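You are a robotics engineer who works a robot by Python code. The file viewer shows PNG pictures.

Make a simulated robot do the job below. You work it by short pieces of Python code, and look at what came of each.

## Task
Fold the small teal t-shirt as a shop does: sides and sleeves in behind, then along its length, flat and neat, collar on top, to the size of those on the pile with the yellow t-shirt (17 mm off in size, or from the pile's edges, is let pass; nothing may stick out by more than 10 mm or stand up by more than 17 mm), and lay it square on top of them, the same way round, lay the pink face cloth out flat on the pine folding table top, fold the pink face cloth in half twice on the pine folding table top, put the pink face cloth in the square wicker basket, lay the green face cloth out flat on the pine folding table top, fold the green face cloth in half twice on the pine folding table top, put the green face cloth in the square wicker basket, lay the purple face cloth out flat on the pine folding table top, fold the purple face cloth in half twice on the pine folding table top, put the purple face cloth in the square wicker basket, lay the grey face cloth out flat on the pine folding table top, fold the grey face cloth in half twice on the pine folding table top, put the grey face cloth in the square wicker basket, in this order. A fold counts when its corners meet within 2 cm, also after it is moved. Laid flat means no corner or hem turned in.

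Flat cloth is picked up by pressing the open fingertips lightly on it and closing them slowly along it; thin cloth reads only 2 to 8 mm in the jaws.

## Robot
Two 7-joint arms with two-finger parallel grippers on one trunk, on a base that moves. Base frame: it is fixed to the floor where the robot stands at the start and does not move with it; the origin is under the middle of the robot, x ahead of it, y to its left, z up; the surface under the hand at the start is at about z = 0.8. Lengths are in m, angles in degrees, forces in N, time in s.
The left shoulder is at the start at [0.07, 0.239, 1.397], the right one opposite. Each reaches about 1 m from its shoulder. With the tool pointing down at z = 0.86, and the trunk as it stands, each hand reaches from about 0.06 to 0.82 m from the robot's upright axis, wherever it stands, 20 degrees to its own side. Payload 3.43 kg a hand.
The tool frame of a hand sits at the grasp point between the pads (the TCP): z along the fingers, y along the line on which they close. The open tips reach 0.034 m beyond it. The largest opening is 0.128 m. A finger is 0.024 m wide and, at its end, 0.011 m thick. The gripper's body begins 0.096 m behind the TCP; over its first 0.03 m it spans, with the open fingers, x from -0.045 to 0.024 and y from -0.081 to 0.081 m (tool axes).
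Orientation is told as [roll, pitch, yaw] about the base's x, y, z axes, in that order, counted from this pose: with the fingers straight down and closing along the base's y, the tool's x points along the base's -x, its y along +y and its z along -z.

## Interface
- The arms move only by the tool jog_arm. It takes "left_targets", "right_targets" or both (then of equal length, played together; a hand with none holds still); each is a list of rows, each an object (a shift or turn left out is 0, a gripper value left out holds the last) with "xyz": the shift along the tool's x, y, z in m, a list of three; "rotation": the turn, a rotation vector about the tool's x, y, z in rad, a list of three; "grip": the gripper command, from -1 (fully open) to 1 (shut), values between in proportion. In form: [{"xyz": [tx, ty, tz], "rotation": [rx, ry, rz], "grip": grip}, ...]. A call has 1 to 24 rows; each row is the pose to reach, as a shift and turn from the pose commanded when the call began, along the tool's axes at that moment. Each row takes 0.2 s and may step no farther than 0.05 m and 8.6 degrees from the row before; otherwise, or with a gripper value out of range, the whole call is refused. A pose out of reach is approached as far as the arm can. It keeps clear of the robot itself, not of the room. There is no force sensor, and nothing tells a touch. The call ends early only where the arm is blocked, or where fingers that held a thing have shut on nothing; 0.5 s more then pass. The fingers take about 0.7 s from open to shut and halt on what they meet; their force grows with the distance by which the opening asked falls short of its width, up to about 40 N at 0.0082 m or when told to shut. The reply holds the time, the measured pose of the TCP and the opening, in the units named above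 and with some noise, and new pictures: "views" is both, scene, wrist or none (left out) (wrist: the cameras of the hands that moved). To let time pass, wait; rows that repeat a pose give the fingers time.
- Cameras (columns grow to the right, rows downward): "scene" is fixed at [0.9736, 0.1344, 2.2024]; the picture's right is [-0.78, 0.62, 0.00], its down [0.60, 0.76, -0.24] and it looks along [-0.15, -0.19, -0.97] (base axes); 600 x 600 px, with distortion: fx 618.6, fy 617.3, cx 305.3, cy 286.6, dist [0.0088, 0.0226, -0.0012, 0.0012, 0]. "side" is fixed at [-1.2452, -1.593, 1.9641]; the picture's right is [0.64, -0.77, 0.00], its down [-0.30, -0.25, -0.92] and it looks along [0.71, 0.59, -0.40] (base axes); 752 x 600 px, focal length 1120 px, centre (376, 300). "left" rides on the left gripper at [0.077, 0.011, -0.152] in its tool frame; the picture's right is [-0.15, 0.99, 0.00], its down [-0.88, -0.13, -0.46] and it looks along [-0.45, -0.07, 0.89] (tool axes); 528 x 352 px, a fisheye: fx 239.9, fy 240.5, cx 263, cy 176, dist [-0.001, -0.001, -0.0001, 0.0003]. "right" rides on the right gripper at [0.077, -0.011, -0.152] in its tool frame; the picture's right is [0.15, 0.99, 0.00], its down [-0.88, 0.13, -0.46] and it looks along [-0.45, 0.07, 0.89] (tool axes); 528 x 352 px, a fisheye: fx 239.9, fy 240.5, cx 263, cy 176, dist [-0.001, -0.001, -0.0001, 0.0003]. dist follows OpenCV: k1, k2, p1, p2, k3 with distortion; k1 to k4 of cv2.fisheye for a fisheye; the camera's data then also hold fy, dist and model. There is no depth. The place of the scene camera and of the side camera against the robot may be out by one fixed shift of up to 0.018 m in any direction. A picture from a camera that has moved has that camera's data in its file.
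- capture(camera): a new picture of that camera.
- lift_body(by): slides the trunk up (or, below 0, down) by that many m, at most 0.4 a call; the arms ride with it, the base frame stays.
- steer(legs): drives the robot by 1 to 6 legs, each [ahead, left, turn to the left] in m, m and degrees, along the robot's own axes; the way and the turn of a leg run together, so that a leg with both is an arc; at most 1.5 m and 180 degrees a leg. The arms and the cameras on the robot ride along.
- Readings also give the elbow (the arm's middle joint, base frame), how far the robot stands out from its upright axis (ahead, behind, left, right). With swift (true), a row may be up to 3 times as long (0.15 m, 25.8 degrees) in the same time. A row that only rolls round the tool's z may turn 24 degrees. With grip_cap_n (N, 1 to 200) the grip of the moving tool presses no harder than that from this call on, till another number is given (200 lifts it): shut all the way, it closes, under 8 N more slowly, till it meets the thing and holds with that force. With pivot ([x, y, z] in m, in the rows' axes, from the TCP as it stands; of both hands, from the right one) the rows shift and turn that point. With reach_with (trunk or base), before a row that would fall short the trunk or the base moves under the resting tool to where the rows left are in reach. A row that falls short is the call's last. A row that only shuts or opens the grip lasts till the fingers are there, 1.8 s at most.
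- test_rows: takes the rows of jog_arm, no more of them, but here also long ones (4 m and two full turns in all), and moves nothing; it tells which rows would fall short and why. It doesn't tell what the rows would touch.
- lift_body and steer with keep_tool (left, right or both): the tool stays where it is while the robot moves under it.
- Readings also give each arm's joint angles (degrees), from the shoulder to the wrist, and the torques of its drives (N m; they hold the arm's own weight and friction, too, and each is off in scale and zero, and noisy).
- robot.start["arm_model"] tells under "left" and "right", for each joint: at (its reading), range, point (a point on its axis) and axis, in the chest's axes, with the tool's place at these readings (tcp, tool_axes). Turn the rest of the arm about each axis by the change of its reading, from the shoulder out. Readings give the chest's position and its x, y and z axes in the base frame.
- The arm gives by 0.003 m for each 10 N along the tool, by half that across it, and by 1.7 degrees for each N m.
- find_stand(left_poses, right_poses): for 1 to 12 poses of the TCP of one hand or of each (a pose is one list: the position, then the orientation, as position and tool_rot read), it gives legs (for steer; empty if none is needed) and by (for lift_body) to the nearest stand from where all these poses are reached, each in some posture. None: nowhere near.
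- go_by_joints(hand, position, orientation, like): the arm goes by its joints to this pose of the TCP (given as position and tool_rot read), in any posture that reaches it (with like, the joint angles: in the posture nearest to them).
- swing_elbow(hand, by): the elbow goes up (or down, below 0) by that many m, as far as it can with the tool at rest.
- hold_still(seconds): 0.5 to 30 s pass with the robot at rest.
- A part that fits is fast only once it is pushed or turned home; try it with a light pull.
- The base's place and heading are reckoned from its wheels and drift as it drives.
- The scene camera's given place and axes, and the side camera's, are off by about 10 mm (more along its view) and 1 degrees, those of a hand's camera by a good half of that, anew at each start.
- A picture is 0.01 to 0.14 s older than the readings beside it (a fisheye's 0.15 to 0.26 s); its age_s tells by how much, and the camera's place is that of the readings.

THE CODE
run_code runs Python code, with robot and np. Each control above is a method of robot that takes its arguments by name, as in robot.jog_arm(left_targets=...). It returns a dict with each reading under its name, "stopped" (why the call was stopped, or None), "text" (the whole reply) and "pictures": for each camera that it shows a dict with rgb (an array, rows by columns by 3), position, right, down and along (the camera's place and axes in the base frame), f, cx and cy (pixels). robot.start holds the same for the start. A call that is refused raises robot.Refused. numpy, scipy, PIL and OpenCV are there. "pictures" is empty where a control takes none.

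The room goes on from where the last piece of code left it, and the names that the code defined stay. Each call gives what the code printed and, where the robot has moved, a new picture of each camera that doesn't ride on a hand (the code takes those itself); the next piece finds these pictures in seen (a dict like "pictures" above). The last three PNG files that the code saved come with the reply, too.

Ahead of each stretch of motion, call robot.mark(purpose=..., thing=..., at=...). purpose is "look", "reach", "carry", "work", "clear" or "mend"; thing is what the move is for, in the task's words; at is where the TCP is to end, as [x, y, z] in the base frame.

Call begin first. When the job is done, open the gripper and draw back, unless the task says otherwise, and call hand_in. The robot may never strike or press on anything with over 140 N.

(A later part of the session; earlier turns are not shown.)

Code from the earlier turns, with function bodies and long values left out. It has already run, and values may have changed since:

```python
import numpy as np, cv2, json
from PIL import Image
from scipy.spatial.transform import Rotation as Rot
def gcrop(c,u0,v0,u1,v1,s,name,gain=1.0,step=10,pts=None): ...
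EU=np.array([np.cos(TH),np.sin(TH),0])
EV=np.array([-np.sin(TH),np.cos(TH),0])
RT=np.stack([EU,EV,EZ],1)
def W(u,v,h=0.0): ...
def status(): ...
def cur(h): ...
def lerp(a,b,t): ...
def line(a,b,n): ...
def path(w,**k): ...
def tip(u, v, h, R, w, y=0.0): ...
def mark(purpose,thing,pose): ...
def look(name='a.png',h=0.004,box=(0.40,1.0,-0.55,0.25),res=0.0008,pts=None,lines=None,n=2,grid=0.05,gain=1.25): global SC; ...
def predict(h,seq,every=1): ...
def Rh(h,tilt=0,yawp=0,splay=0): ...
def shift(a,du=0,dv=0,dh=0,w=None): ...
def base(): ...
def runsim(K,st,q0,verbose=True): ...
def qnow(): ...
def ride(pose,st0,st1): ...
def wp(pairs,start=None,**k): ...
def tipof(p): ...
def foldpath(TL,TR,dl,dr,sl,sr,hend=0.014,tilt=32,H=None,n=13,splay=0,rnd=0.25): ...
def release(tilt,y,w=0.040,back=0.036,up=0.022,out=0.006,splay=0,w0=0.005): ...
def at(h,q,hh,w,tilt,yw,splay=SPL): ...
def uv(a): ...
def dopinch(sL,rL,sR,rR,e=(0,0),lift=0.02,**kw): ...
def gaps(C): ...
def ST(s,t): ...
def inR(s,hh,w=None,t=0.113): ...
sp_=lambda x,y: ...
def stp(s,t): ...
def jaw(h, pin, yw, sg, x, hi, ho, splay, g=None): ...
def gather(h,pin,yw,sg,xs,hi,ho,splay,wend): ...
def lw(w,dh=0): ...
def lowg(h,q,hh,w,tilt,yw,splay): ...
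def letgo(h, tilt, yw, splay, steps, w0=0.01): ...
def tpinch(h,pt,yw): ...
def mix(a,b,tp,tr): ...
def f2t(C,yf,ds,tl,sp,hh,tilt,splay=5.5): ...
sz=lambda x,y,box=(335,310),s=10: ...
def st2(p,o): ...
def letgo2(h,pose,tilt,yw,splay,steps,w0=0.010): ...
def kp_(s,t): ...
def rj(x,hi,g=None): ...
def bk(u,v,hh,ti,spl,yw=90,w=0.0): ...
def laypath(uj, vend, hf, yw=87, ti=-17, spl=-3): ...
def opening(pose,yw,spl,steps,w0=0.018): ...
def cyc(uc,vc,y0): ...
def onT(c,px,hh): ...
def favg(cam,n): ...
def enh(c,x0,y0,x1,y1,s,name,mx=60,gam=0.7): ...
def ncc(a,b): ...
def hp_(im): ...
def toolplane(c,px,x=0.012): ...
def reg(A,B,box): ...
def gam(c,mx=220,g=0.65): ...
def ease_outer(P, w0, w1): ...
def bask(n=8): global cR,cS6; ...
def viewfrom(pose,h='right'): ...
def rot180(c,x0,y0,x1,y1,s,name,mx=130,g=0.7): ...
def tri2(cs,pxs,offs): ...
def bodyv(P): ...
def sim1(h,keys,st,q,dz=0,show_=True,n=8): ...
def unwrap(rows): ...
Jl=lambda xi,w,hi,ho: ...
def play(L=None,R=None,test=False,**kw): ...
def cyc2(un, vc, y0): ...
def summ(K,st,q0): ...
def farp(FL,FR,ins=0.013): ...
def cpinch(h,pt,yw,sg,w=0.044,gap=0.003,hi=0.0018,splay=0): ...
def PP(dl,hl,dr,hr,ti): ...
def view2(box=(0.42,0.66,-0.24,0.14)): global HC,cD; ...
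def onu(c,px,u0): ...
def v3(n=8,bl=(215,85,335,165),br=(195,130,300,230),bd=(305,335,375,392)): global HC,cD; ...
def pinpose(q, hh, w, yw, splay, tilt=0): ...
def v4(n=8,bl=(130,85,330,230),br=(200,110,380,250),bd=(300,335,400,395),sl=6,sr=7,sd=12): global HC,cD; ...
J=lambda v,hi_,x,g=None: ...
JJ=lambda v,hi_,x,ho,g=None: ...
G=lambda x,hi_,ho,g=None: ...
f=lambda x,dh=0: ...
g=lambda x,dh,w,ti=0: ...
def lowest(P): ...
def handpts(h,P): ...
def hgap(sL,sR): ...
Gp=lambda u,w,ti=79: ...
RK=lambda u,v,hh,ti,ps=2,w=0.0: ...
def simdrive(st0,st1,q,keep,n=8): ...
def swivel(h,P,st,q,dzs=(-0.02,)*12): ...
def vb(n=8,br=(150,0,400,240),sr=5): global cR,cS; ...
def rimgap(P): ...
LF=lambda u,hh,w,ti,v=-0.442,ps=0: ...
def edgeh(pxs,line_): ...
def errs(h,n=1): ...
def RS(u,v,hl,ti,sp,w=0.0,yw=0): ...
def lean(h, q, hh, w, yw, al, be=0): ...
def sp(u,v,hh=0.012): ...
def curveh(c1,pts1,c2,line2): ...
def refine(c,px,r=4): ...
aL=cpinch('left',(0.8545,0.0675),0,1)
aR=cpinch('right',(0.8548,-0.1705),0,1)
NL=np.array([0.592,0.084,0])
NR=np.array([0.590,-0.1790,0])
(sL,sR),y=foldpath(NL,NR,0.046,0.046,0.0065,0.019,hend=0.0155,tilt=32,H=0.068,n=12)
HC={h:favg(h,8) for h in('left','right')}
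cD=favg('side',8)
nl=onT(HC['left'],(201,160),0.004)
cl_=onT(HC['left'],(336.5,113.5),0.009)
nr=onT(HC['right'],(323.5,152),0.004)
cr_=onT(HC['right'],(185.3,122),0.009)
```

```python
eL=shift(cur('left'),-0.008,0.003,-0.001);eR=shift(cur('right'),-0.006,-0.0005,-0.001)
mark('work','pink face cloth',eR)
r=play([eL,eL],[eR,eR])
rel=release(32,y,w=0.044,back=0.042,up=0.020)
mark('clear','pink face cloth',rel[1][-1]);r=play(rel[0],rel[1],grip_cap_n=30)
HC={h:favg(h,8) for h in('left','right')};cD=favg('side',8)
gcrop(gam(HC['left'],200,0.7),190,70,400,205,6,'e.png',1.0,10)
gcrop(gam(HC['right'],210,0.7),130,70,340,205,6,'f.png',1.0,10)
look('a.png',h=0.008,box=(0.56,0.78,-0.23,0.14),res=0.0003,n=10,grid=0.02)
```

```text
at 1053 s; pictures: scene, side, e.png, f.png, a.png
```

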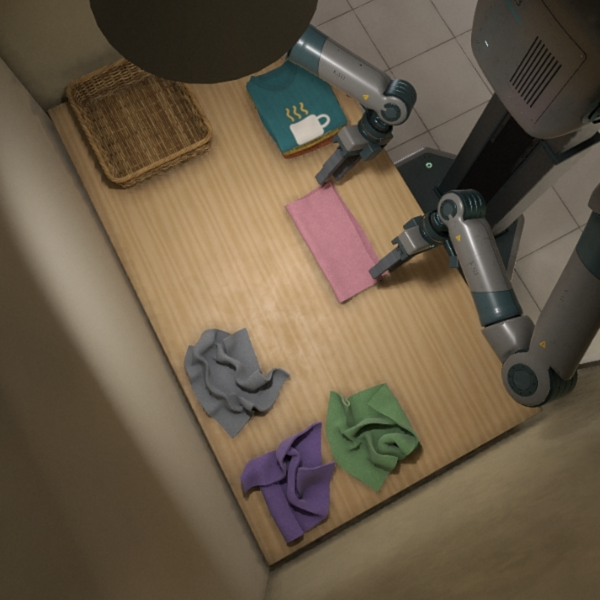

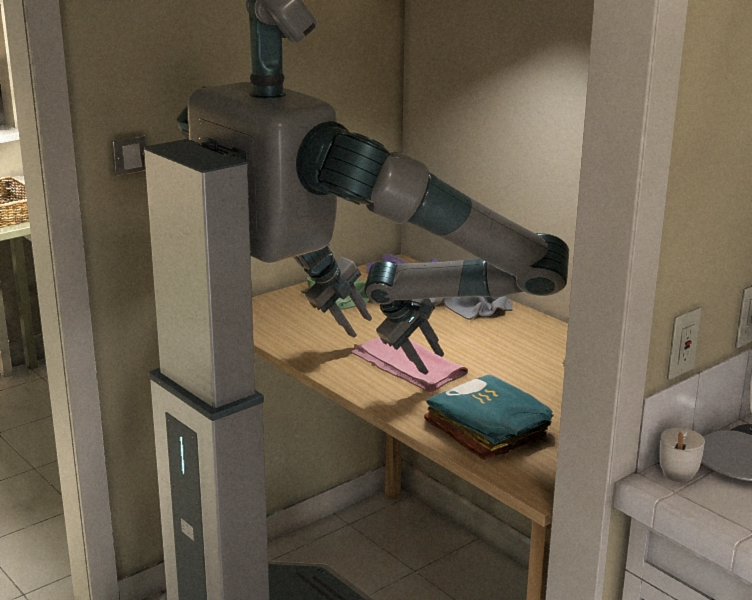

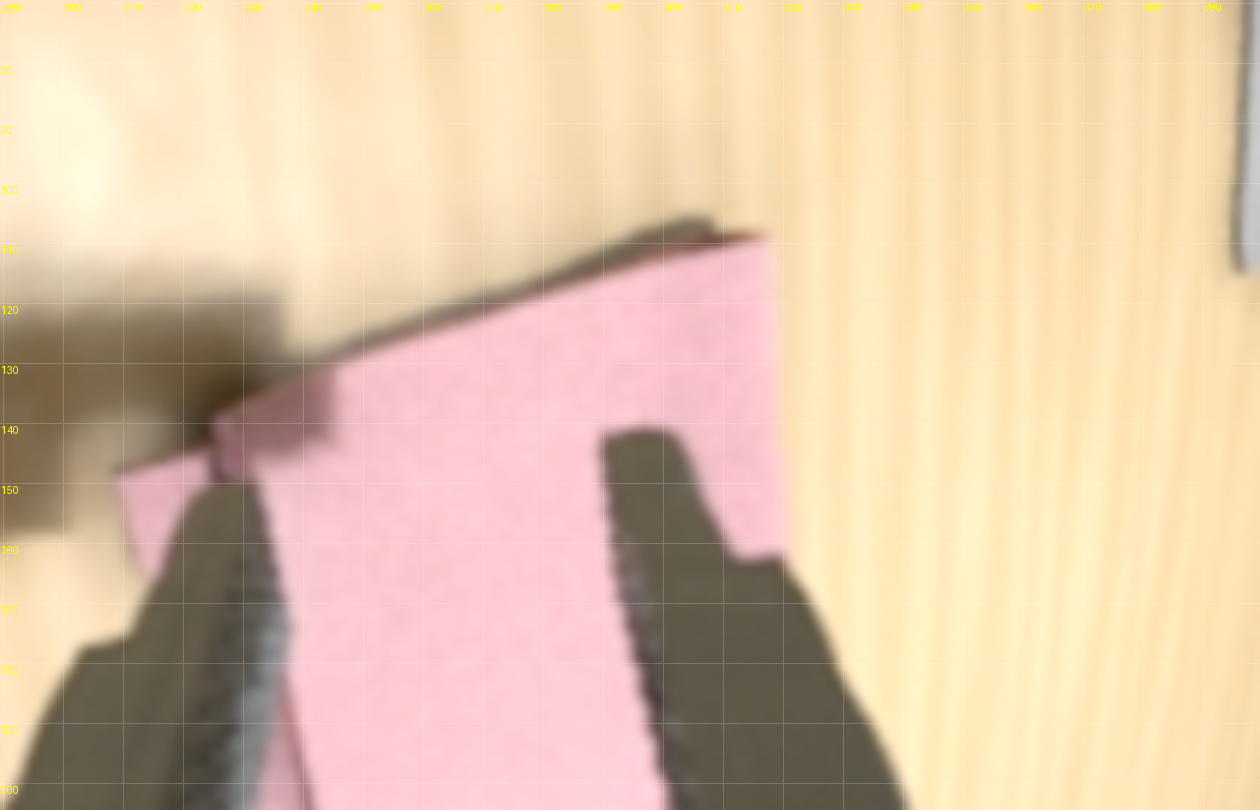

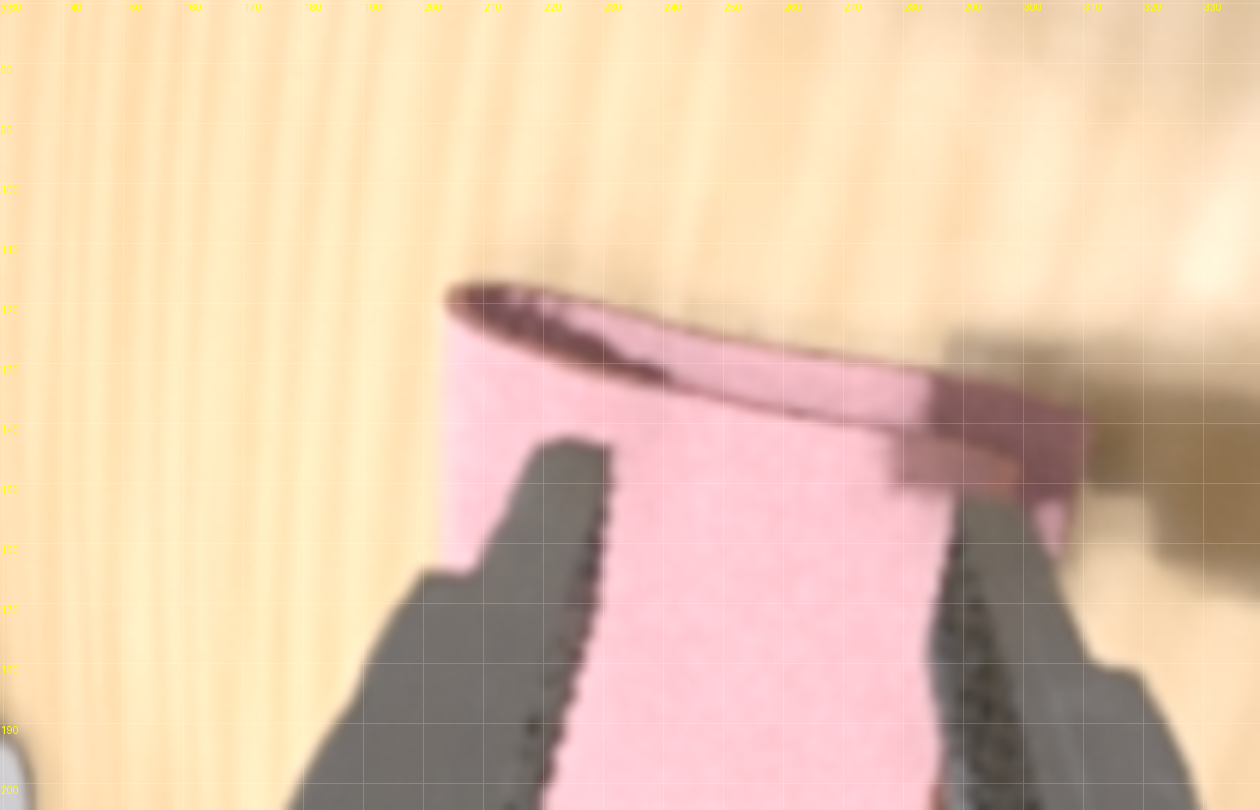

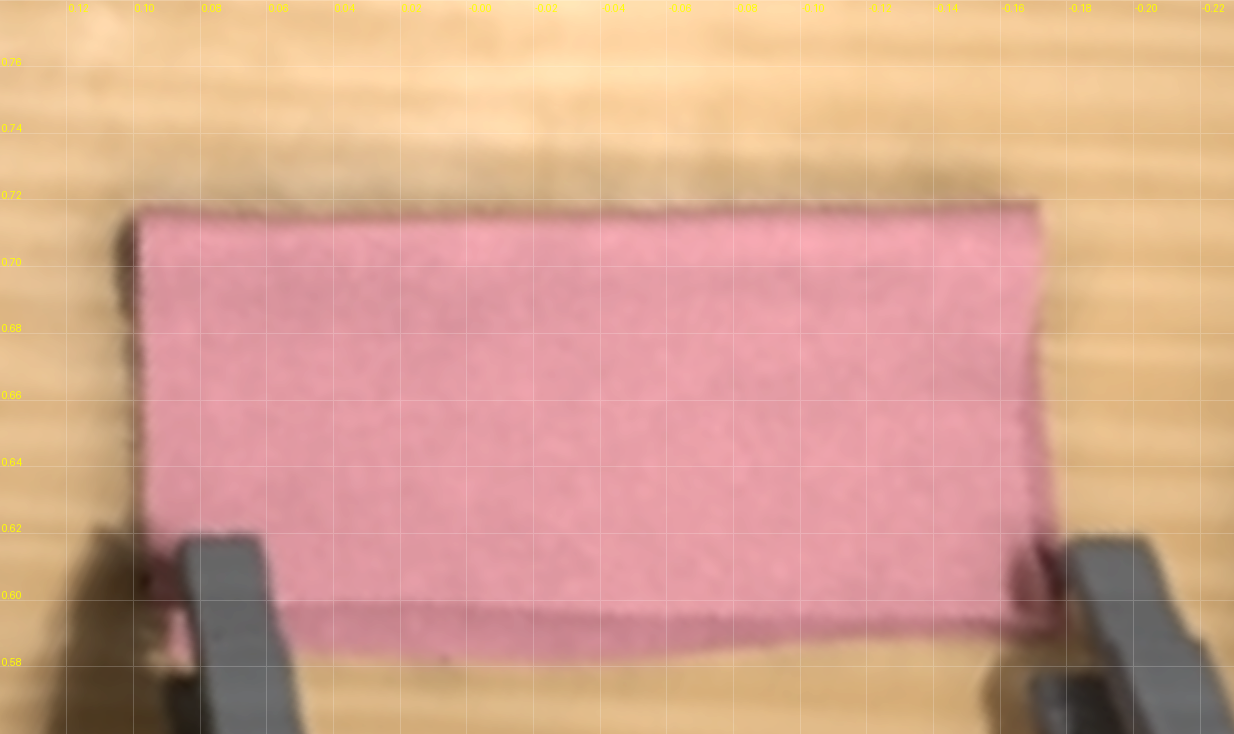

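```python
def c1(pl,pr_):
    return {'k1':onT(HC['left'],pl[0],0.004),'k2':onT(HC['left'],pl[1],0.0085),'k3':onT(HC['right'],pr_[0],0.0085),'k4':onT(HC['right'],pr_[1],0.004)}
C=c1([(209,148),(225,138.5)],[(299.5,146),(310.5,138.5)]);print({k:x.round(4) for k,x in C.items()})
def bylow(P,u,v,hh):
    # P moved so that its lowest fingertip edge lies at u, hh and its tips at v
    l=lowest(P);return shift(P,u-l[0],v-tipof(P)[1],hh-l[2])
P0=at('left',(0.7,0.07),0.02,0.044,26,0,0)
S0=bylow(P0,0.699,0.075,0.0108);S1=shift(S0,du=-0.012)
s1=path([cur('left'),shift(S0,du=-0.02,dh=0.035),shift(S0,dh=0.018),S0],step=0.025)+line(S0,S1,4)
predict('left',s1)
mark('mend','pink face cloth',S1);r=play(s1,None);print(errs('left'))
HC={h:favg(h,8) for h in('left','right')}
gcrop(gam(HC['left'],200,0.7),100,90,310,225,6,'e.png',1.0,10)
look('a.png',h=0.008,box=(0.56,0.78,-0.23,0.14),res=0.0003,n=10,grid=0.02)
```

```text
{'k1': array([0.5795, 0.0887, 0.004 ]), 'k2': array([0.5965, 0.0941, 0.0085]), 'k3': array([ 0.5929, -0.1723,  0.0085]), 'k4': array([ 0.5852, -0.1816,  0.004 ])}
left elbow v range 0.4 0.42 h min 0.33 end [0.56 0.4  0.35] q [49, 33, -96, 114, 20, -80, 1] res 0.0
[ 1.   0.4 -0.1]
at 1055 s; pictures: scene, side, e.png, a.png
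```

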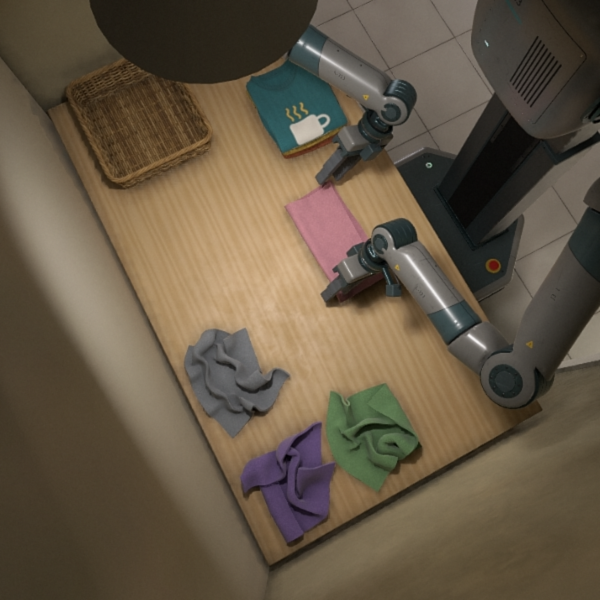

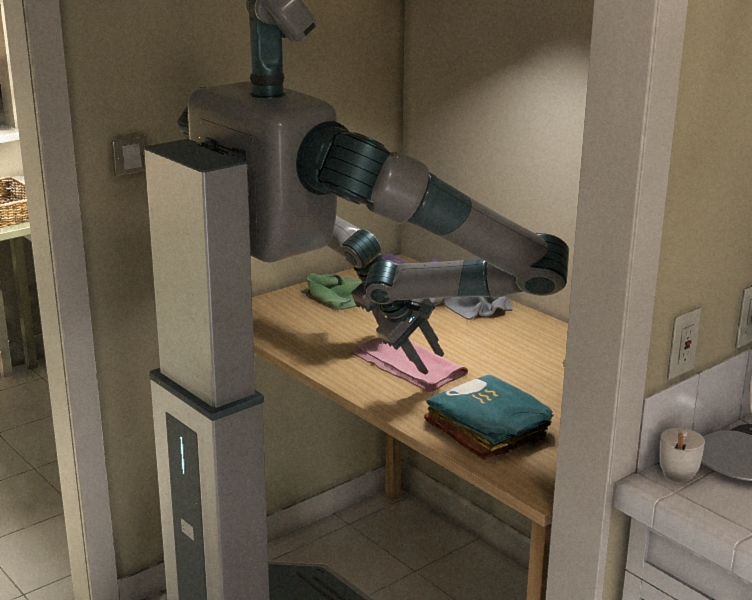

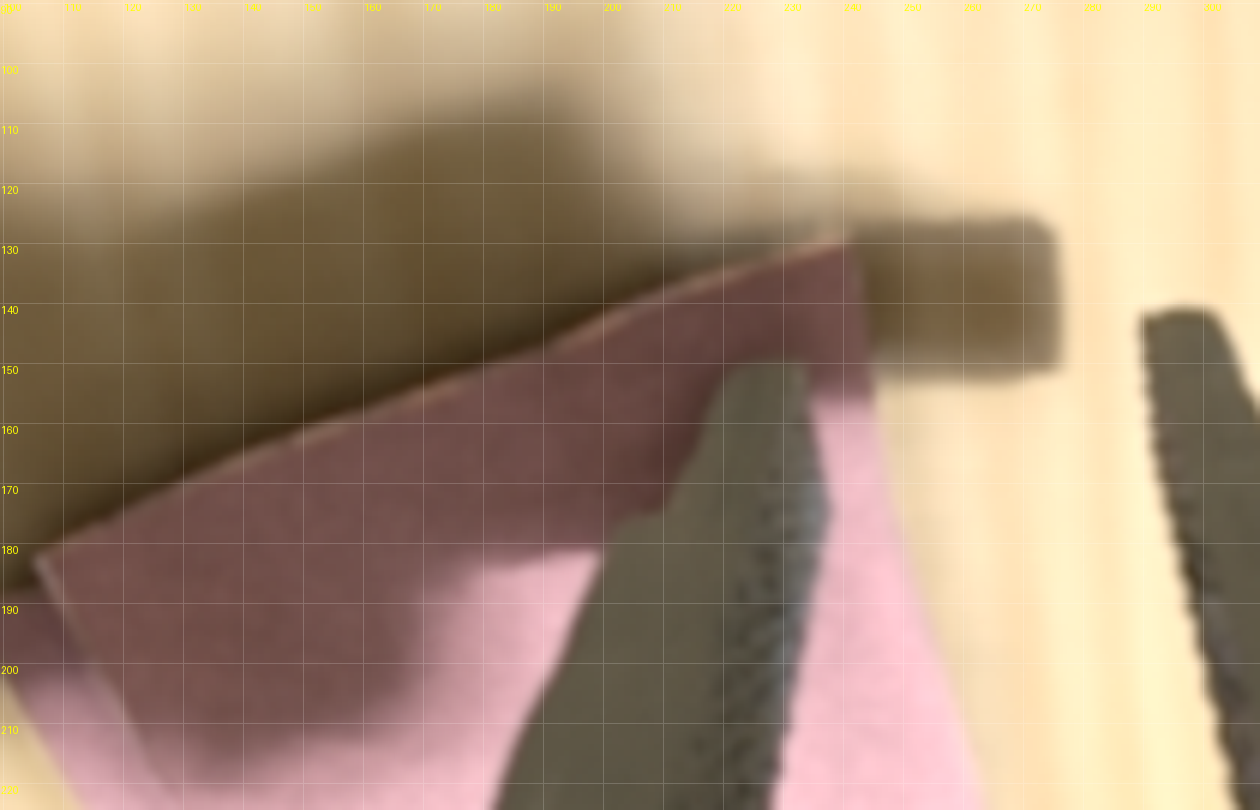

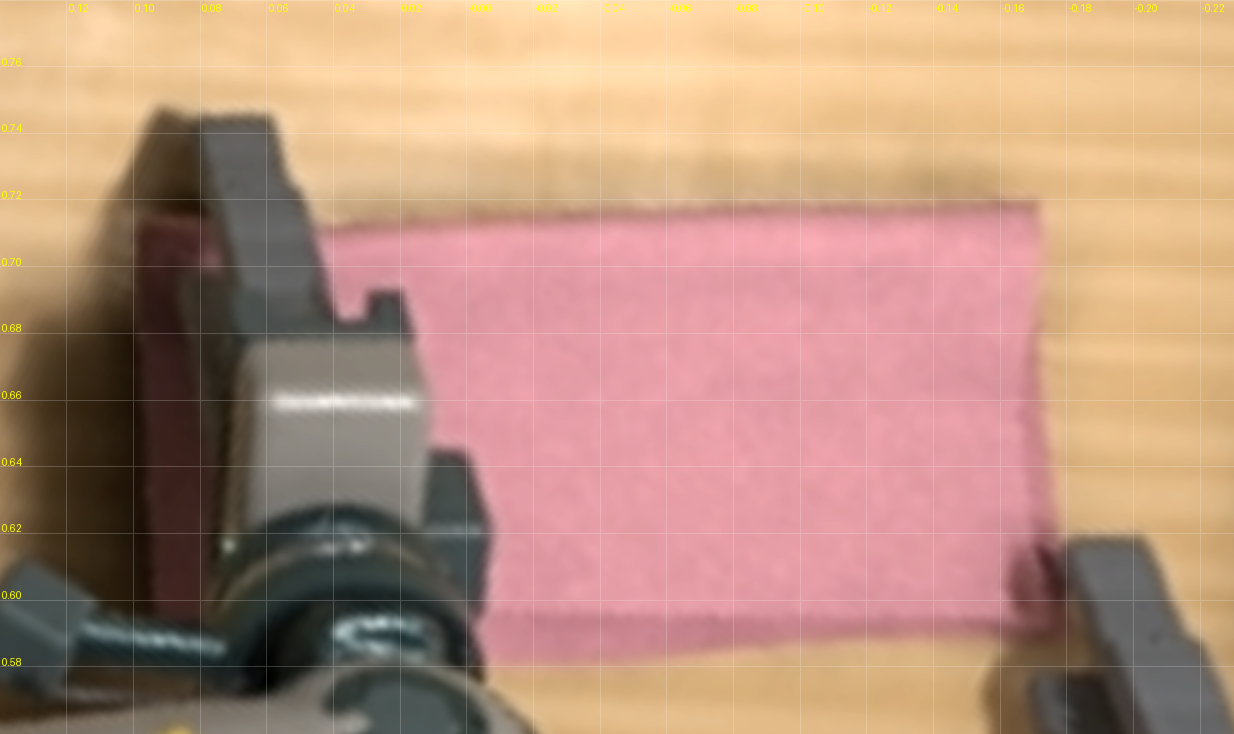

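```python
gcrop(gam(HC['left'],200,0.7),70,160,150,230,12,'e.png',1.0,5)
print(onT(HC['left'],(105.5,182.5),0.0085),onT(HC['left'],(241,128),0.012),lowest(cur('left')))
```

```text
[0.58935338 0.09244016 0.0085    ] [0.70751017 0.10090295 0.012     ] [0.687  0.063  0.0108]
at 1055 s; pictures: e.png
```

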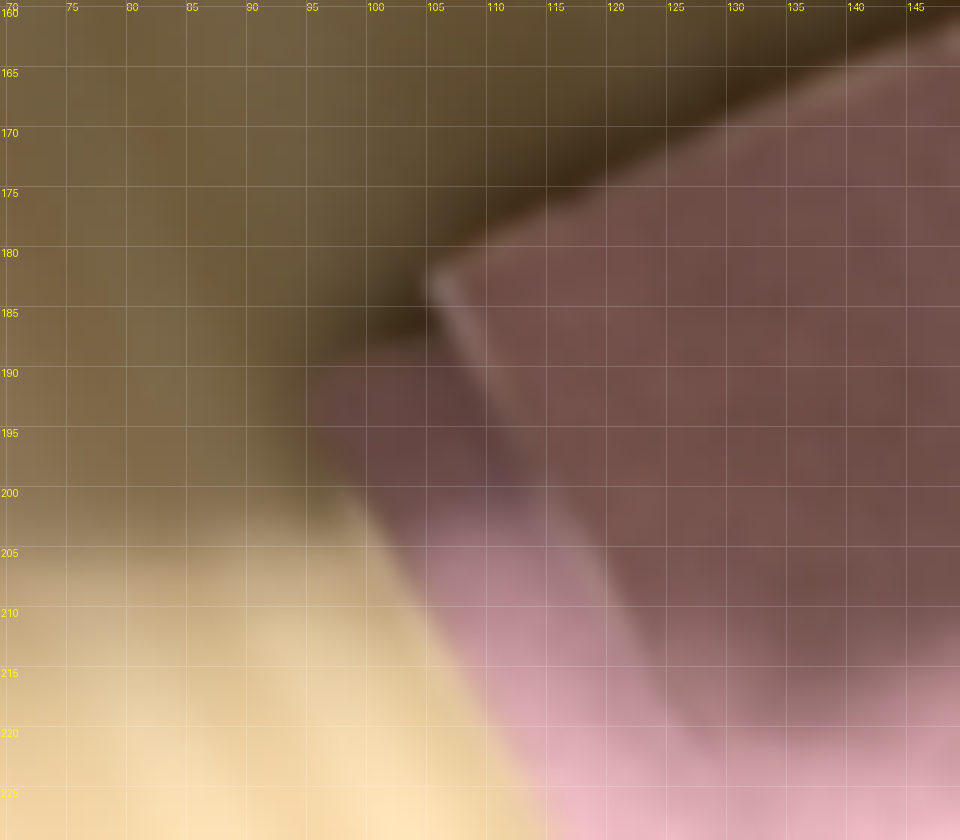

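```python
print(onT(HC['left'],(94,190.5),0.004).round(4),onT(HC['left'],(104.8,182),0.0085).round(4))
S2=shift(cur('left'),du=-0.011,dh=-0.0004)
r=play(line(cur('left'),S2,3),None);print(errs('left'))
HC={h:favg(h,8) for h in('left','right')}
gcrop(gam(HC['left'],170,0.6),70,160,150,230,12,'e.png',1.0,5)
look('a.png',h=0.008,box=(0.56,0.78,-0.23,0.14),res=0.0003,n=10,grid=0.02)
```

```text
[0.5753 0.0882 0.004 ] [0.589  0.093  0.0085]
[ 0.9  0.3 -0. ]
at 1056 s; pictures: scene, side, e.png, a.png
```

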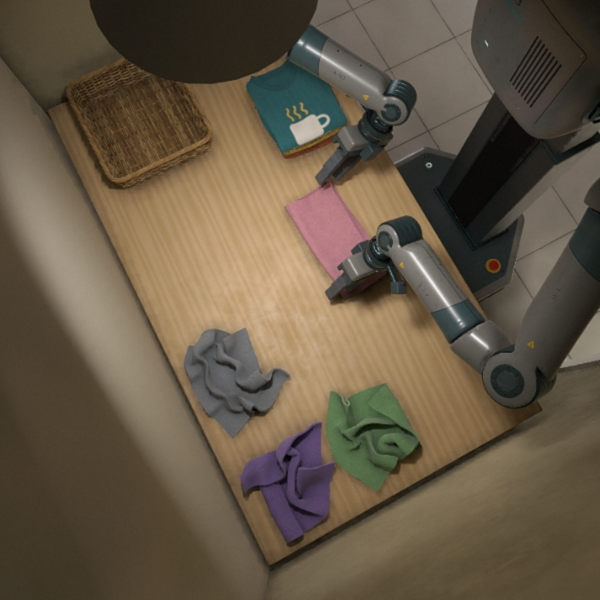

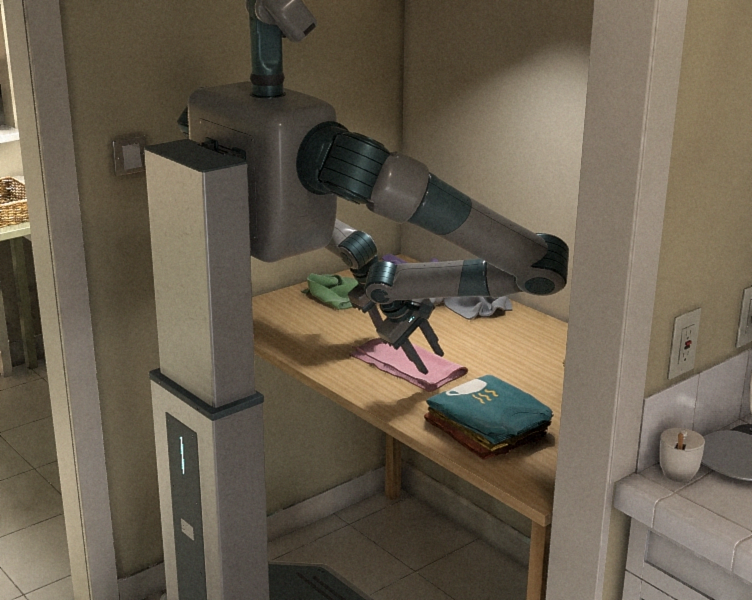

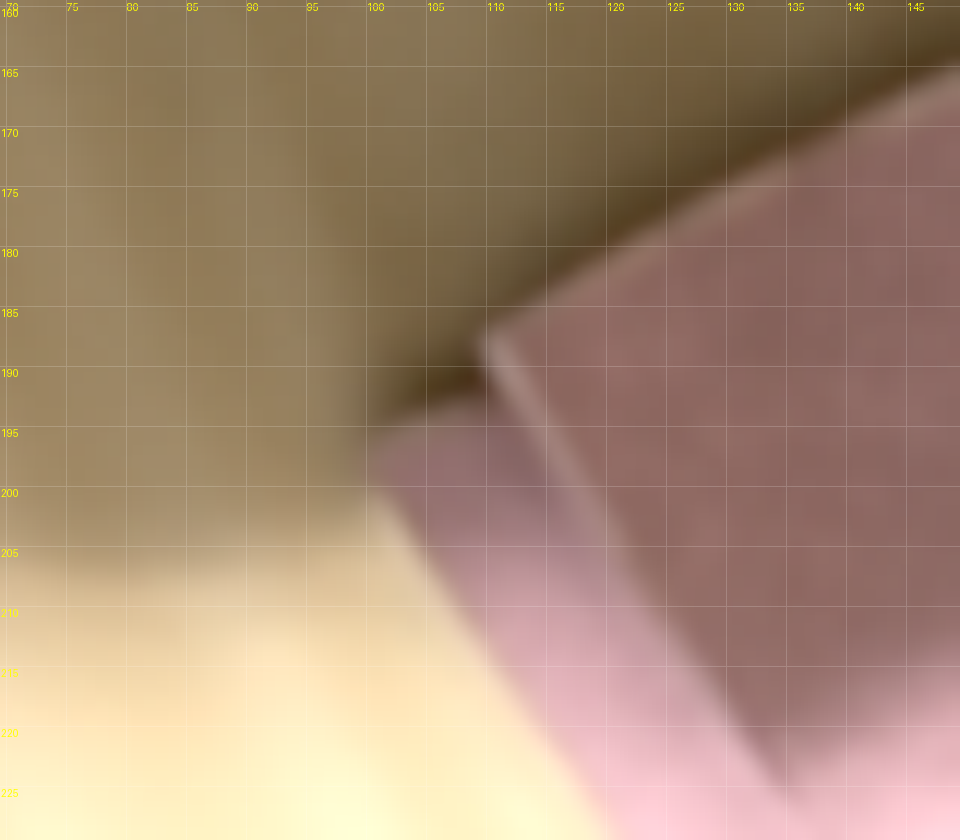

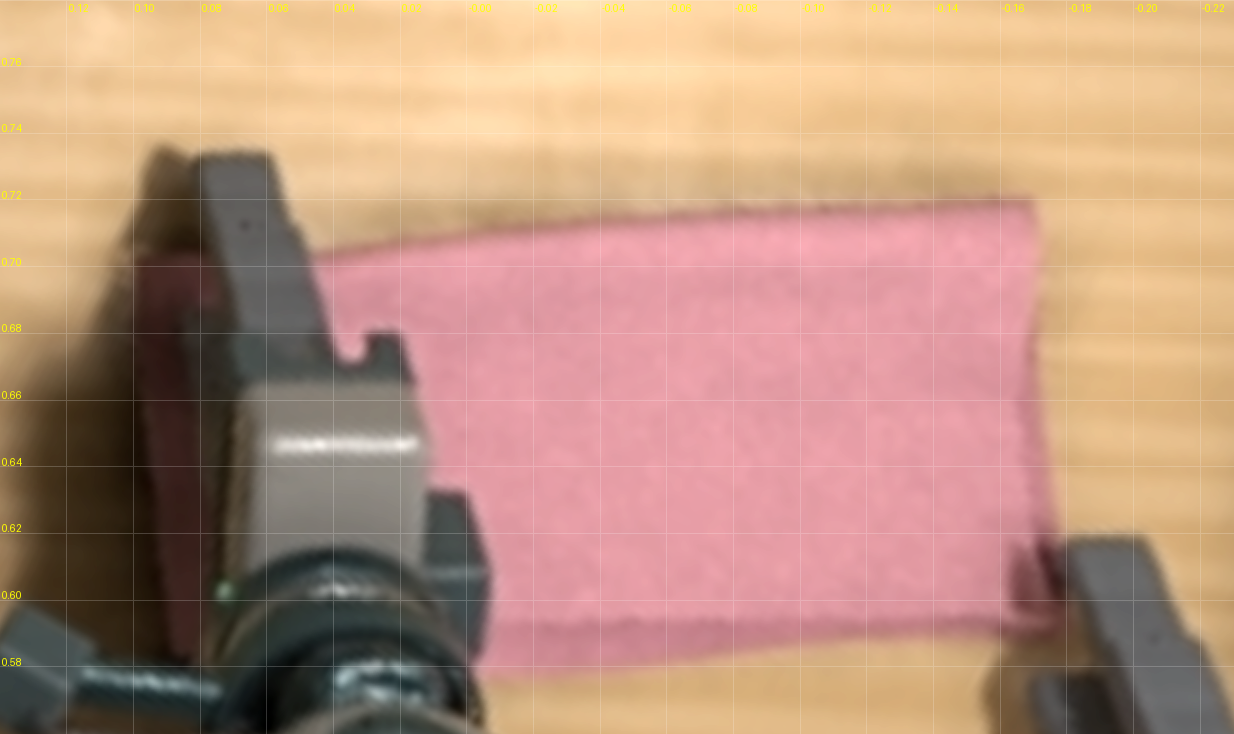

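```python
print(onT(HC['left'],(99,197),0.004).round(4),onT(HC['left'],(109.3,187.3),0.0085).round(4))
def HZ(q,hh,w,yw,roll,tilt=86):
    # right hand nearly level, pointing along yw, rolled about its fingers; roll 0: camera to the right, >0: camera goes over the top
    R=Rh('right',tilt,yw,0)@Rot.from_euler('z',-roll,degrees=True).as_matrix();return tip(q[0],q[1],hh,R,w)
for ro in(0,90,180): print(ro,(HZ((0.42,0),0,0,0,ro)[1][:,0]@RT).round(2))
def f2keys(a,b,yw,r0,tilt=86):
    m=(np.array(a)+np.array(b))/2
    return [('grip',HZ(a,0.007,0,yw,r0,tilt)),('q',HZ(np.array(a)*.75+np.array(b)*.25,0.075,0,yw,r0+50,tilt)),('top',HZ(m,0.115,0,yw,r0+90,tilt)),('q3',HZ(np.array(a)*.25+np.array(b)*.75,0.075,0,yw,r0+130,tilt)),('set',HZ(b,0.025,0,yw,r0+175,tilt))]
q=qnow()['right']
for st in((0.052,-0.05,0.5),(0.0,-0.03,0.5)):
  for r0 in(0,-180):
    print(st,r0)
    pre=[('a',ride(cur('right'),base(),st)),('b',RK(0.42,-0.165,0.07,55,-5)),('c',RK(0.38,-0.16,0.03,80,-8))]
    if r0: pre+=[('r',HZ((0.38,-0.16),0.02,0,-8,-90)),('r2',HZ((0.38,-0.16),0.01,0,-8,-180))]
    sim1('right',pre+f2keys((0.422,-0.18),(0.456,0.055),-8,r0),st,q.copy())
```

```text
[0.5659 0.0815 0.004 ] [0.5797 0.0878 0.0085]
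0 [ 0. -1. -0.]
90 [ 0.07 -0.    1.  ]
180 [-0.  1.  0.]
(0.052, -0.05, 0.5) 0
   a      el [ 0.46 -0.45  0.38] ev -0.45 -0.45 wrist(chest) [ 0.24 -0.12 -0.3 ] q [59, 26, -126, 133, 9, -97, 34] 
   b      el [ 0.35 -0.45  0.27] ev -0.45 -0.41 wrist(chest) [ 0.14 -0.1  -0.37] q [36, 26, -119, 127, -30, -115, 22] 
   c      el [ 0.23 -0.42  0.2 ] ev -0.45 -0.42 wrist(chest) [ 0.06 -0.07 -0.52] q [16, 21, -115, 100, -64, -115, 23] 
   grip   el [ 0.24 -0.42  0.21] ev -0.42 -0.42 wrist(chest) [ 0.1  -0.09 -0.57] q [18, 21, -113, 90, -64, -111, 31] 
   q      el [ 0.26 -0.39  0.2 ] ev -0.41 -0.39 wrist(chest) [ 0.11 -0.03 -0.5 ] q [20, 18, -112, 100, -66, -115, -33] 
   top    el [ 0.26 -0.34  0.2 ] ev -0.38 -0.34 wrist(chest) [ 0.11  0.02 -0.46] q [20, 12, -108, 102, -67, -115, -82] 
   q3     el [ 0.27 -0.28  0.2 ] ev -0.34 -0.28 wrist(chest) [ 0.12  0.08 -0.5 ] q [22, 2, -111, 87, -60, -115, -114] 
   set    el [ 0.27 -0.19  0.21] ev -0.27 -0.19 wrist(chest) [ 0.13  0.14 -0.55] q [22, -9, -116, 67, -49, -112, -148] 
(0.052, -0.05, 0.5) -180
   a      el [ 0.46 -0.45  0.38] ev -0.45 -0.45 wrist(chest) [ 0.24 -0.12 -0.3 ] q [59, 26, -126, 133, 9, -97, 34] 
   b      el [ 0.35 -0.45  0.27] ev -0.45 -0.41 wrist(chest) [ 0.14 -0.1  -0.37] q [36, 26, -119, 127, -30, -115, 22] 
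   c      el [ 0.23 -0.42  0.2 ] ev -0.45 -0.42 wrist(chest) [ 0.06 -0.07 -0.52] q [16, 21, -115, 100, -64, -115, 23] 
   r      el [ 0.18 -0.42  0.19] ev -0.42 -0.42 wrist(chest) [ 0.05 -0.07 -0.56] q [8, 22, -105, 91, -75, -108, 114] 
   r2     el [-0.06 -0.4   0.23] ev -0.43 -0.4 wrist(chest) [ 0.06 -0.1  -0.49] q [-30, 18, -48, 107, -86, -61, 172] RES 0.117
   grip   el [-0.13 -0.32  0.26] ev -0.42 -0.31 wrist(chest) [ 0.07 -0.13 -0.5 ] q [-41, 6, -23, 106, -92, -34, 172] RES 0.164
   q      el [ 0.05 -0.39  0.19] ev -0.44 -0.39 wrist(chest) [ 0.11 -0.03 -0.5 ] q [-13, 17, -66, 100, -93, -76, 140] RES 0.130
   top    el [ 0.04 -0.33  0.18] ev -0.38 -0.33 wrist(chest) [ 0.11  0.02 -0.46] q [-13, 10, -66, 102, -94, -75, 91] 
   q3     el [ 0.06 -0.27  0.17] ev -0.33 -0.27 wrist(chest) [ 0.12  0.08 -0.5 ] q [-11, 2, -66, 87, -97, -75, 58] 
   set    el [ 0.08 -0.2   0.18] ev -0.26 -0.2 wrist(chest) [ 0.13  0.14 -0.55] q [-8, -8, -65, 67, -101, -76, 23] 
(0.0, -0.03, 0.5) 0
   a      el [ 0.41 -0.43  0.38] ev -0.43 -0.43 wrist(chest) [ 0.24 -0.12 -0.3 ] q [59, 26, -126, 133, 9, -97, 34] 
   b      el [ 0.38 -0.41  0.34] ev -0.43 -0.41 wrist(chest) [ 0.19 -0.12 -0.37] q [53, 22, -133, 126, -15, -113, 40] 
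   c      el [ 0.23 -0.41  0.22] ev -0.42 -0.41 wrist(chest) [ 0.11 -0.09 -0.52] q [25, 23, -119, 100, -56, -115, 28] 
   grip   el [ 0.24 -0.4   0.23] ev -0.41 -0.4 wrist(chest) [ 0.15 -0.11 -0.57] q [26, 22, -118, 89, -57, -111, 35] 
   q      el [ 0.26 -0.38  0.23] ev -0.4 -0.38 wrist(chest) [ 0.16 -0.06 -0.5 ] q [28, 19, -116, 100, -58, -115, -28] 
   top    el [ 0.26 -0.34  0.22] ev -0.37 -0.34 wrist(chest) [ 0.17  0.   -0.46] q [28, 14, -111, 103, -59, -115, -77] 
   q3     el [ 0.27 -0.27  0.22] ev -0.33 -0.27 wrist(chest) [ 0.18  0.06 -0.5 ] q [29, 4, -114, 88, -51, -115, -109] 
   set    el [ 0.27 -0.18  0.23] ev -0.26 -0.18 wrist(chest) [ 0.18  0.12 -0.55] q [30, -8, -121, 68, -39, -112, -143] 
(0.0, -0.03, 0.5) -180
   a      el [ 0.41 -0.43  0.38] ev -0.43 -0.43 wrist(chest) [ 0.24 -0.12 -0.3 ] q [59, 26, -126, 133, 9, -97, 34] 
   b      el [ 0.38 -0.41  0.34] ev -0.43 -0.41 wrist(chest) [ 0.19 -0.12 -0.37] q [53, 22, -133, 126, -15, -113, 40] 
   c      el [ 0.23 -0.41  0.22] ev -0.42 -0.41 wrist(chest) [ 0.11 -0.09 -0.52] q [25, 23, -119, 100, -56, -115, 28] 
   r      el [ 0.17 -0.41  0.21] ev -0.42 -0.41 wrist(chest) [ 0.11 -0.09 -0.56] q [15, 24, -106, 92, -69, -106, 116] 
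   r2     el [-0.19 -0.27  0.26] ev -0.41 -0.27 wrist(chest) [ 0.08 -0.13 -0.5 ] q [-41, 2, -19, 106, -93, -29, 172] RES 0.138
   grip   el [-0.17 -0.24  0.24] ev -0.28 -0.23 wrist(chest) [ 0.12 -0.14 -0.51] q [-38, -3, -12, 104, -92, -19, 172] RES 0.147
   q      el [-0.01 -0.36  0.19] ev -0.39 -0.29 wrist(chest) [ 0.16 -0.06 -0.5 ] q [-13, 16, -56, 100, -93, -66, 140] RES 0.090
   top    el [-0.   -0.31  0.18] ev -0.36 -0.31 wrist(chest) [ 0.17  0.   -0.46] q [-13, 9, -57, 102, -92, -66, 90] 
   q3     el [ 0.02 -0.25  0.17] ev -0.3 -0.25 wrist(chest) [ 0.18  0.06 -0.5 ] q [-10, 1, -58, 88, -97, -67, 57] 
   set    el [ 0.04 -0.18  0.18] ev -0.24 -0.18 wrist(chest) [ 0.18  0.12 -0.55] q [-6, -8, -58, 68, -103, -69, 23]
at 1056 s; pictures: none, as the robot has not moved
```

```python
def f2plan(k4,yw,L=0.268):
    e1=uv(yw);e2=uv(yw+90);k4=np.array(k4);k1=k4+e2*L
    a=k4+e2*0.019+e1*0.024;b=k1-e2*0.019+e1*0.024
    la=k4+e1*0.108+e2*0.045;lb=k1+e1*0.108-e2*0.036
    K=[]
    for nm,t,hh,ro,ti,lt in(('grip',0,0.007,0,86,11),('q',.22,0.07,48,80,5),('top',.5,0.115,90,76,-3),('q3',.78,0.075,132,80,-11),('set',1,0.025,172,84,-18)):
        K.append((nm,(at('left',la+(lb-la)*t,hh*0.8,0,lt,yw+90,5),HZ(a+(b-a)*t,hh,0,yw,ro,ti))))
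    return K
for st,k4,yw in(((0.052,-0.05,0.5),(0.400,-0.195),-8),((0.05,-0.01,-8),(0.400,-0.19),-8),((0.03,-0.01,-8),(0.400,-0.19),-8),((0.03,-0.03,0),(0.400,-0.20),-8)):
    print(st)
    P_=[('a',(at('left',(0.49,0.06),0.008,0.04,5,0,0),RK(0.47,-0.16,0.008,5,0,0.04))),('b',(at('left',(0.52,0.0),0.04,0.04,5,40,0),RK(0.42,-0.165,0.06,50,-5)))]
    runsim(P_+f2plan(k4,yw),st,qnow())
```

```text
(0.052, -0.05, 0.5)
a      | l el [0.41 0.39 0.35] q [49, 31, -93, 111, 43, -81, -5]  | r el [ 0.48 -0.46  0.43] q [67, 27, -120, 115, 46, -67, 14]  gap 0.125
b      | l el [0.42 0.31 0.32] q [46, 21, -82, 105, 44, -95, 30]  | r el [ 0.39 -0.43  0.29] q [43, 23, -125, 128, -18, -115, 31]  gap 0.171
grip   | l el [0.39 0.11 0.28] q [39, -6, -79, 79, 28, -102, 68]  | r el [ 0.26 -0.41  0.21] q [22, 20, -119, 89, -60, -115, 33]  gap 0.183
q      | l el [0.4  0.18 0.28] q [40, 2, -73, 94, 33, -105, 68]  | r el [ 0.27 -0.4   0.21] q [23, 19, -113, 105, -59, -115, -31]  gap 0.171
top    | l el [0.4  0.25 0.28] q [39, 12, -66, 107, 39, -103, 66]  | r el [ 0.27 -0.35  0.2 ] q [22, 13, -106, 110, -58, -115, -85]  gap 0.160
q3     | l el [0.36 0.33 0.27] q [34, 22, -62, 108, 43, -91, 59]  | r el [ 0.29 -0.28  0.2 ] q [23, 3, -111, 92, -54, -115, -118]  gap 0.170
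set    | l el [0.33 0.38 0.27] q [30, 29, -58, 104, 48, -78, 49]  | r el [ 0.28 -0.2   0.21] q [24, -8, -117, 70, -46, -113, -145]  gap 0.180
(0.05, -0.01, -8)
a      | l el [0.45 0.39 0.34] q [46, 34, -91, 114, 42, -83, 2]  | r el [ 0.44 -0.45  0.45] q [70, 23, -122, 111, 50, -63, 6]  gap 0.125
b      | l el [0.46 0.32 0.31] q [44, 24, -79, 108, 44, -96, 36]  | r el [ 0.38 -0.43  0.33] q [53, 20, -135, 128, -14, -109, 35]  gap 0.171
grip   | l el [0.42 0.12 0.27] q [39, -3, -75, 80, 29, -103, 73]  | r el [ 0.27 -0.38  0.23] q [31, 17, -132, 90, -53, -115, 38]  gap 0.170
q      | l el [0.43 0.19 0.27] q [39, 6, -70, 96, 33, -106, 73]  | r el [ 0.28 -0.39  0.24] q [32, 17, -125, 106, -53, -115, -26]  gap 0.171
top    | l el [0.43 0.27 0.28] q [38, 16, -64, 109, 39, -104, 72]  | r el [ 0.28 -0.35  0.23] q [30, 12, -116, 112, -51, -115, -80]  gap 0.160
q3     | l el [0.4  0.35 0.27] q [32, 26, -59, 111, 42, -91, 65]  | r el [ 0.29 -0.27  0.22] q [30, 2, -120, 95, -48, -115, -114]  gap 0.170
set    | l el [0.36 0.41 0.27] q [26, 34, -56, 108, 46, -77, 57]  | r el [ 0.28 -0.19  0.22] q [29, -9, -128, 73, -40, -113, -141]  gap 0.180
(0.03, -0.01, -8)
a      | l el [0.44 0.39 0.35] q [48, 34, -91, 112, 43, -81, 0]  | r el [ 0.42 -0.45  0.45] q [71, 23, -121, 108, 52, -62, 3]  gap 0.125
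b      | l el [0.45 0.32 0.32] q [46, 24, -79, 105, 45, -94, 34]  | r el [ 0.36 -0.43  0.34] q [54, 21, -133, 127, -13, -106, 35]  gap 0.171
grip   | l el [0.41 0.12 0.28] q [41, -3, -76, 77, 31, -101, 72]  | r el [ 0.26 -0.38  0.24] q [33, 16, -133, 89, -50, -115, 40]  gap 0.167
q      | l el [0.42 0.19 0.28] q [41, 6, -71, 93, 35, -104, 72]  | r el [ 0.28 -0.38  0.25] q [35, 16, -126, 105, -49, -115, -23]  gap 0.171
top    | l el [0.42 0.27 0.29] q [40, 16, -64, 106, 40, -102, 71]  | r el [ 0.28 -0.34  0.24] q [33, 11, -117, 111, -47, -115, -78]  gap 0.160
q3     | l el [0.39 0.35 0.28] q [34, 26, -60, 108, 44, -89, 64]  | r el [ 0.29 -0.26  0.23] q [33, 1, -122, 94, -43, -115, -111]  gap 0.170
set    | l el [0.35 0.4  0.28] q [28, 33, -57, 105, 48, -76, 55]  | r el [ 0.28 -0.18  0.23] q [32, -11, -130, 72, -35, -113, -138]  gap 0.180
(0.03, -0.03, 0)
a      | l el [0.4  0.38 0.35] q [50, 28, -92, 108, 45, -81, -6]  | r el [ 0.46 -0.45  0.45] q [70, 29, -121, 113, 49, -63, 10]  gap 0.125
b      | l el [0.41 0.31 0.32] q [47, 18, -81, 100, 45, -94, 29]  | r el [ 0.41 -0.41  0.33] q [52, 22, -133, 128, -12, -113, 40]  gap 0.171
grip   | l el [0.38 0.1  0.29] q [41, -10, -78, 71, 30, -99, 67]  | r el [ 0.26 -0.4   0.22] q [26, 22, -122, 90, -56, -115, 36]  gap 0.176
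q      | l el [0.39 0.17 0.29] q [42, -1, -73, 88, 34, -103, 67]  | r el [ 0.28 -0.4   0.23] q [27, 21, -116, 106, -55, -115, -27]  gap 0.171
top    | l el [0.39 0.25 0.29] q [41, 9, -67, 101, 40, -102, 65]  | r el [ 0.28 -0.36  0.22] q [26, 16, -108, 112, -54, -115, -82]  gap 0.160
q3     | l el [0.36 0.32 0.28] q [36, 19, -62, 103, 43, -90, 58]  | r el [ 0.29 -0.28  0.21] q [27, 6, -112, 95, -50, -115, -115]  gap 0.170
set    | l el [0.32 0.37 0.27] q [32, 26, -59, 100, 48, -78, 49]  | r el [ 0.28 -0.2   0.22] q [27, -5, -120, 73, -43, -113, -143]  gap 0.180
at 1056 s; pictures: none, as the robot has not moved
```

```python
def rigid(P,c,ang,d):
    M=RT@Rot.from_euler('z',ang,degrees=True).as_matrix()@RT.T;c3=W(c[0],c[1],0)
    return (c3+M@(P[0]-c3)+EU*d[0]+EV*d[1],M@P[1],P[2])
PL=at('left',(0.633,0.055),0.0066,0.058,0,4,0);PR=at('right',(0.650,-0.147),0.0066,0.058,0,2,0)
cL0,cR0=cur('left'),cur('right')
sL,sR=wp([(shift(lerp(cL0,PL,0.15),dh=0.02),shift(lerp(cR0,PR,0.3),dh=0.012)),(shift(PL,dh=0.024),shift(PR,dh=0.024)),(PL,PR)],step=0.02,ang=7)
k4n=np.array([0.587,-0.181]);d_=np.array([-0.006,-0.039])
mL=[rigid(PL,k4n,-12*t,d_*t) for t in np.linspace(0,1,7)[1:]];mR=[rigid(PR,k4n,-12*t,d_*t) for t in np.linspace(0,1,7)[1:]]
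print(len(sL),hgap(sL+mL,sR+mR).min());predict('left',sL+mL);predict('right',sR+mR)
mark('work','pink face cloth',mR[-1])
r=play(sL+[PL],sR+[PR],grip_cap_n=30);print(errs('left'),errs('right'))
r=play(mL,mR);print(errs('left'),errs('right'))
HC={h:favg(h,6) for h in('left','right')}
Image.fromarray(np.vstack([gam(HC[h],200,0.7)['rgb'][60:260,130:400] for h in('left','right')])).resize((1080,1600),Image.BICUBIC).save('h.png')
look('a.png',h=0.008,box=(0.54,0.80,-0.28,0.12),res=0.0004,n=6,grid=0.02)
```

```text
7 0.11
left elbow v range 0.32 0.4 h min 0.34 end [0.6  0.32 0.35] q [52, 22, -92, 100, 52, -81, -17] res 0.0002
right elbow v range -0.49 -0.44 h min 0.4 end [ 0.63 -0.49  0.45] q [68, 33, -117, 110, 56, -63, 11] res 0.0001
[ 0.9 -0.2  2.1] [0.2 0.7 2.6]
[0.2 0.6 2.2] [-0.   2.9  2.6]
at 1060 s; pictures: scene, side, h.png, a.png
```

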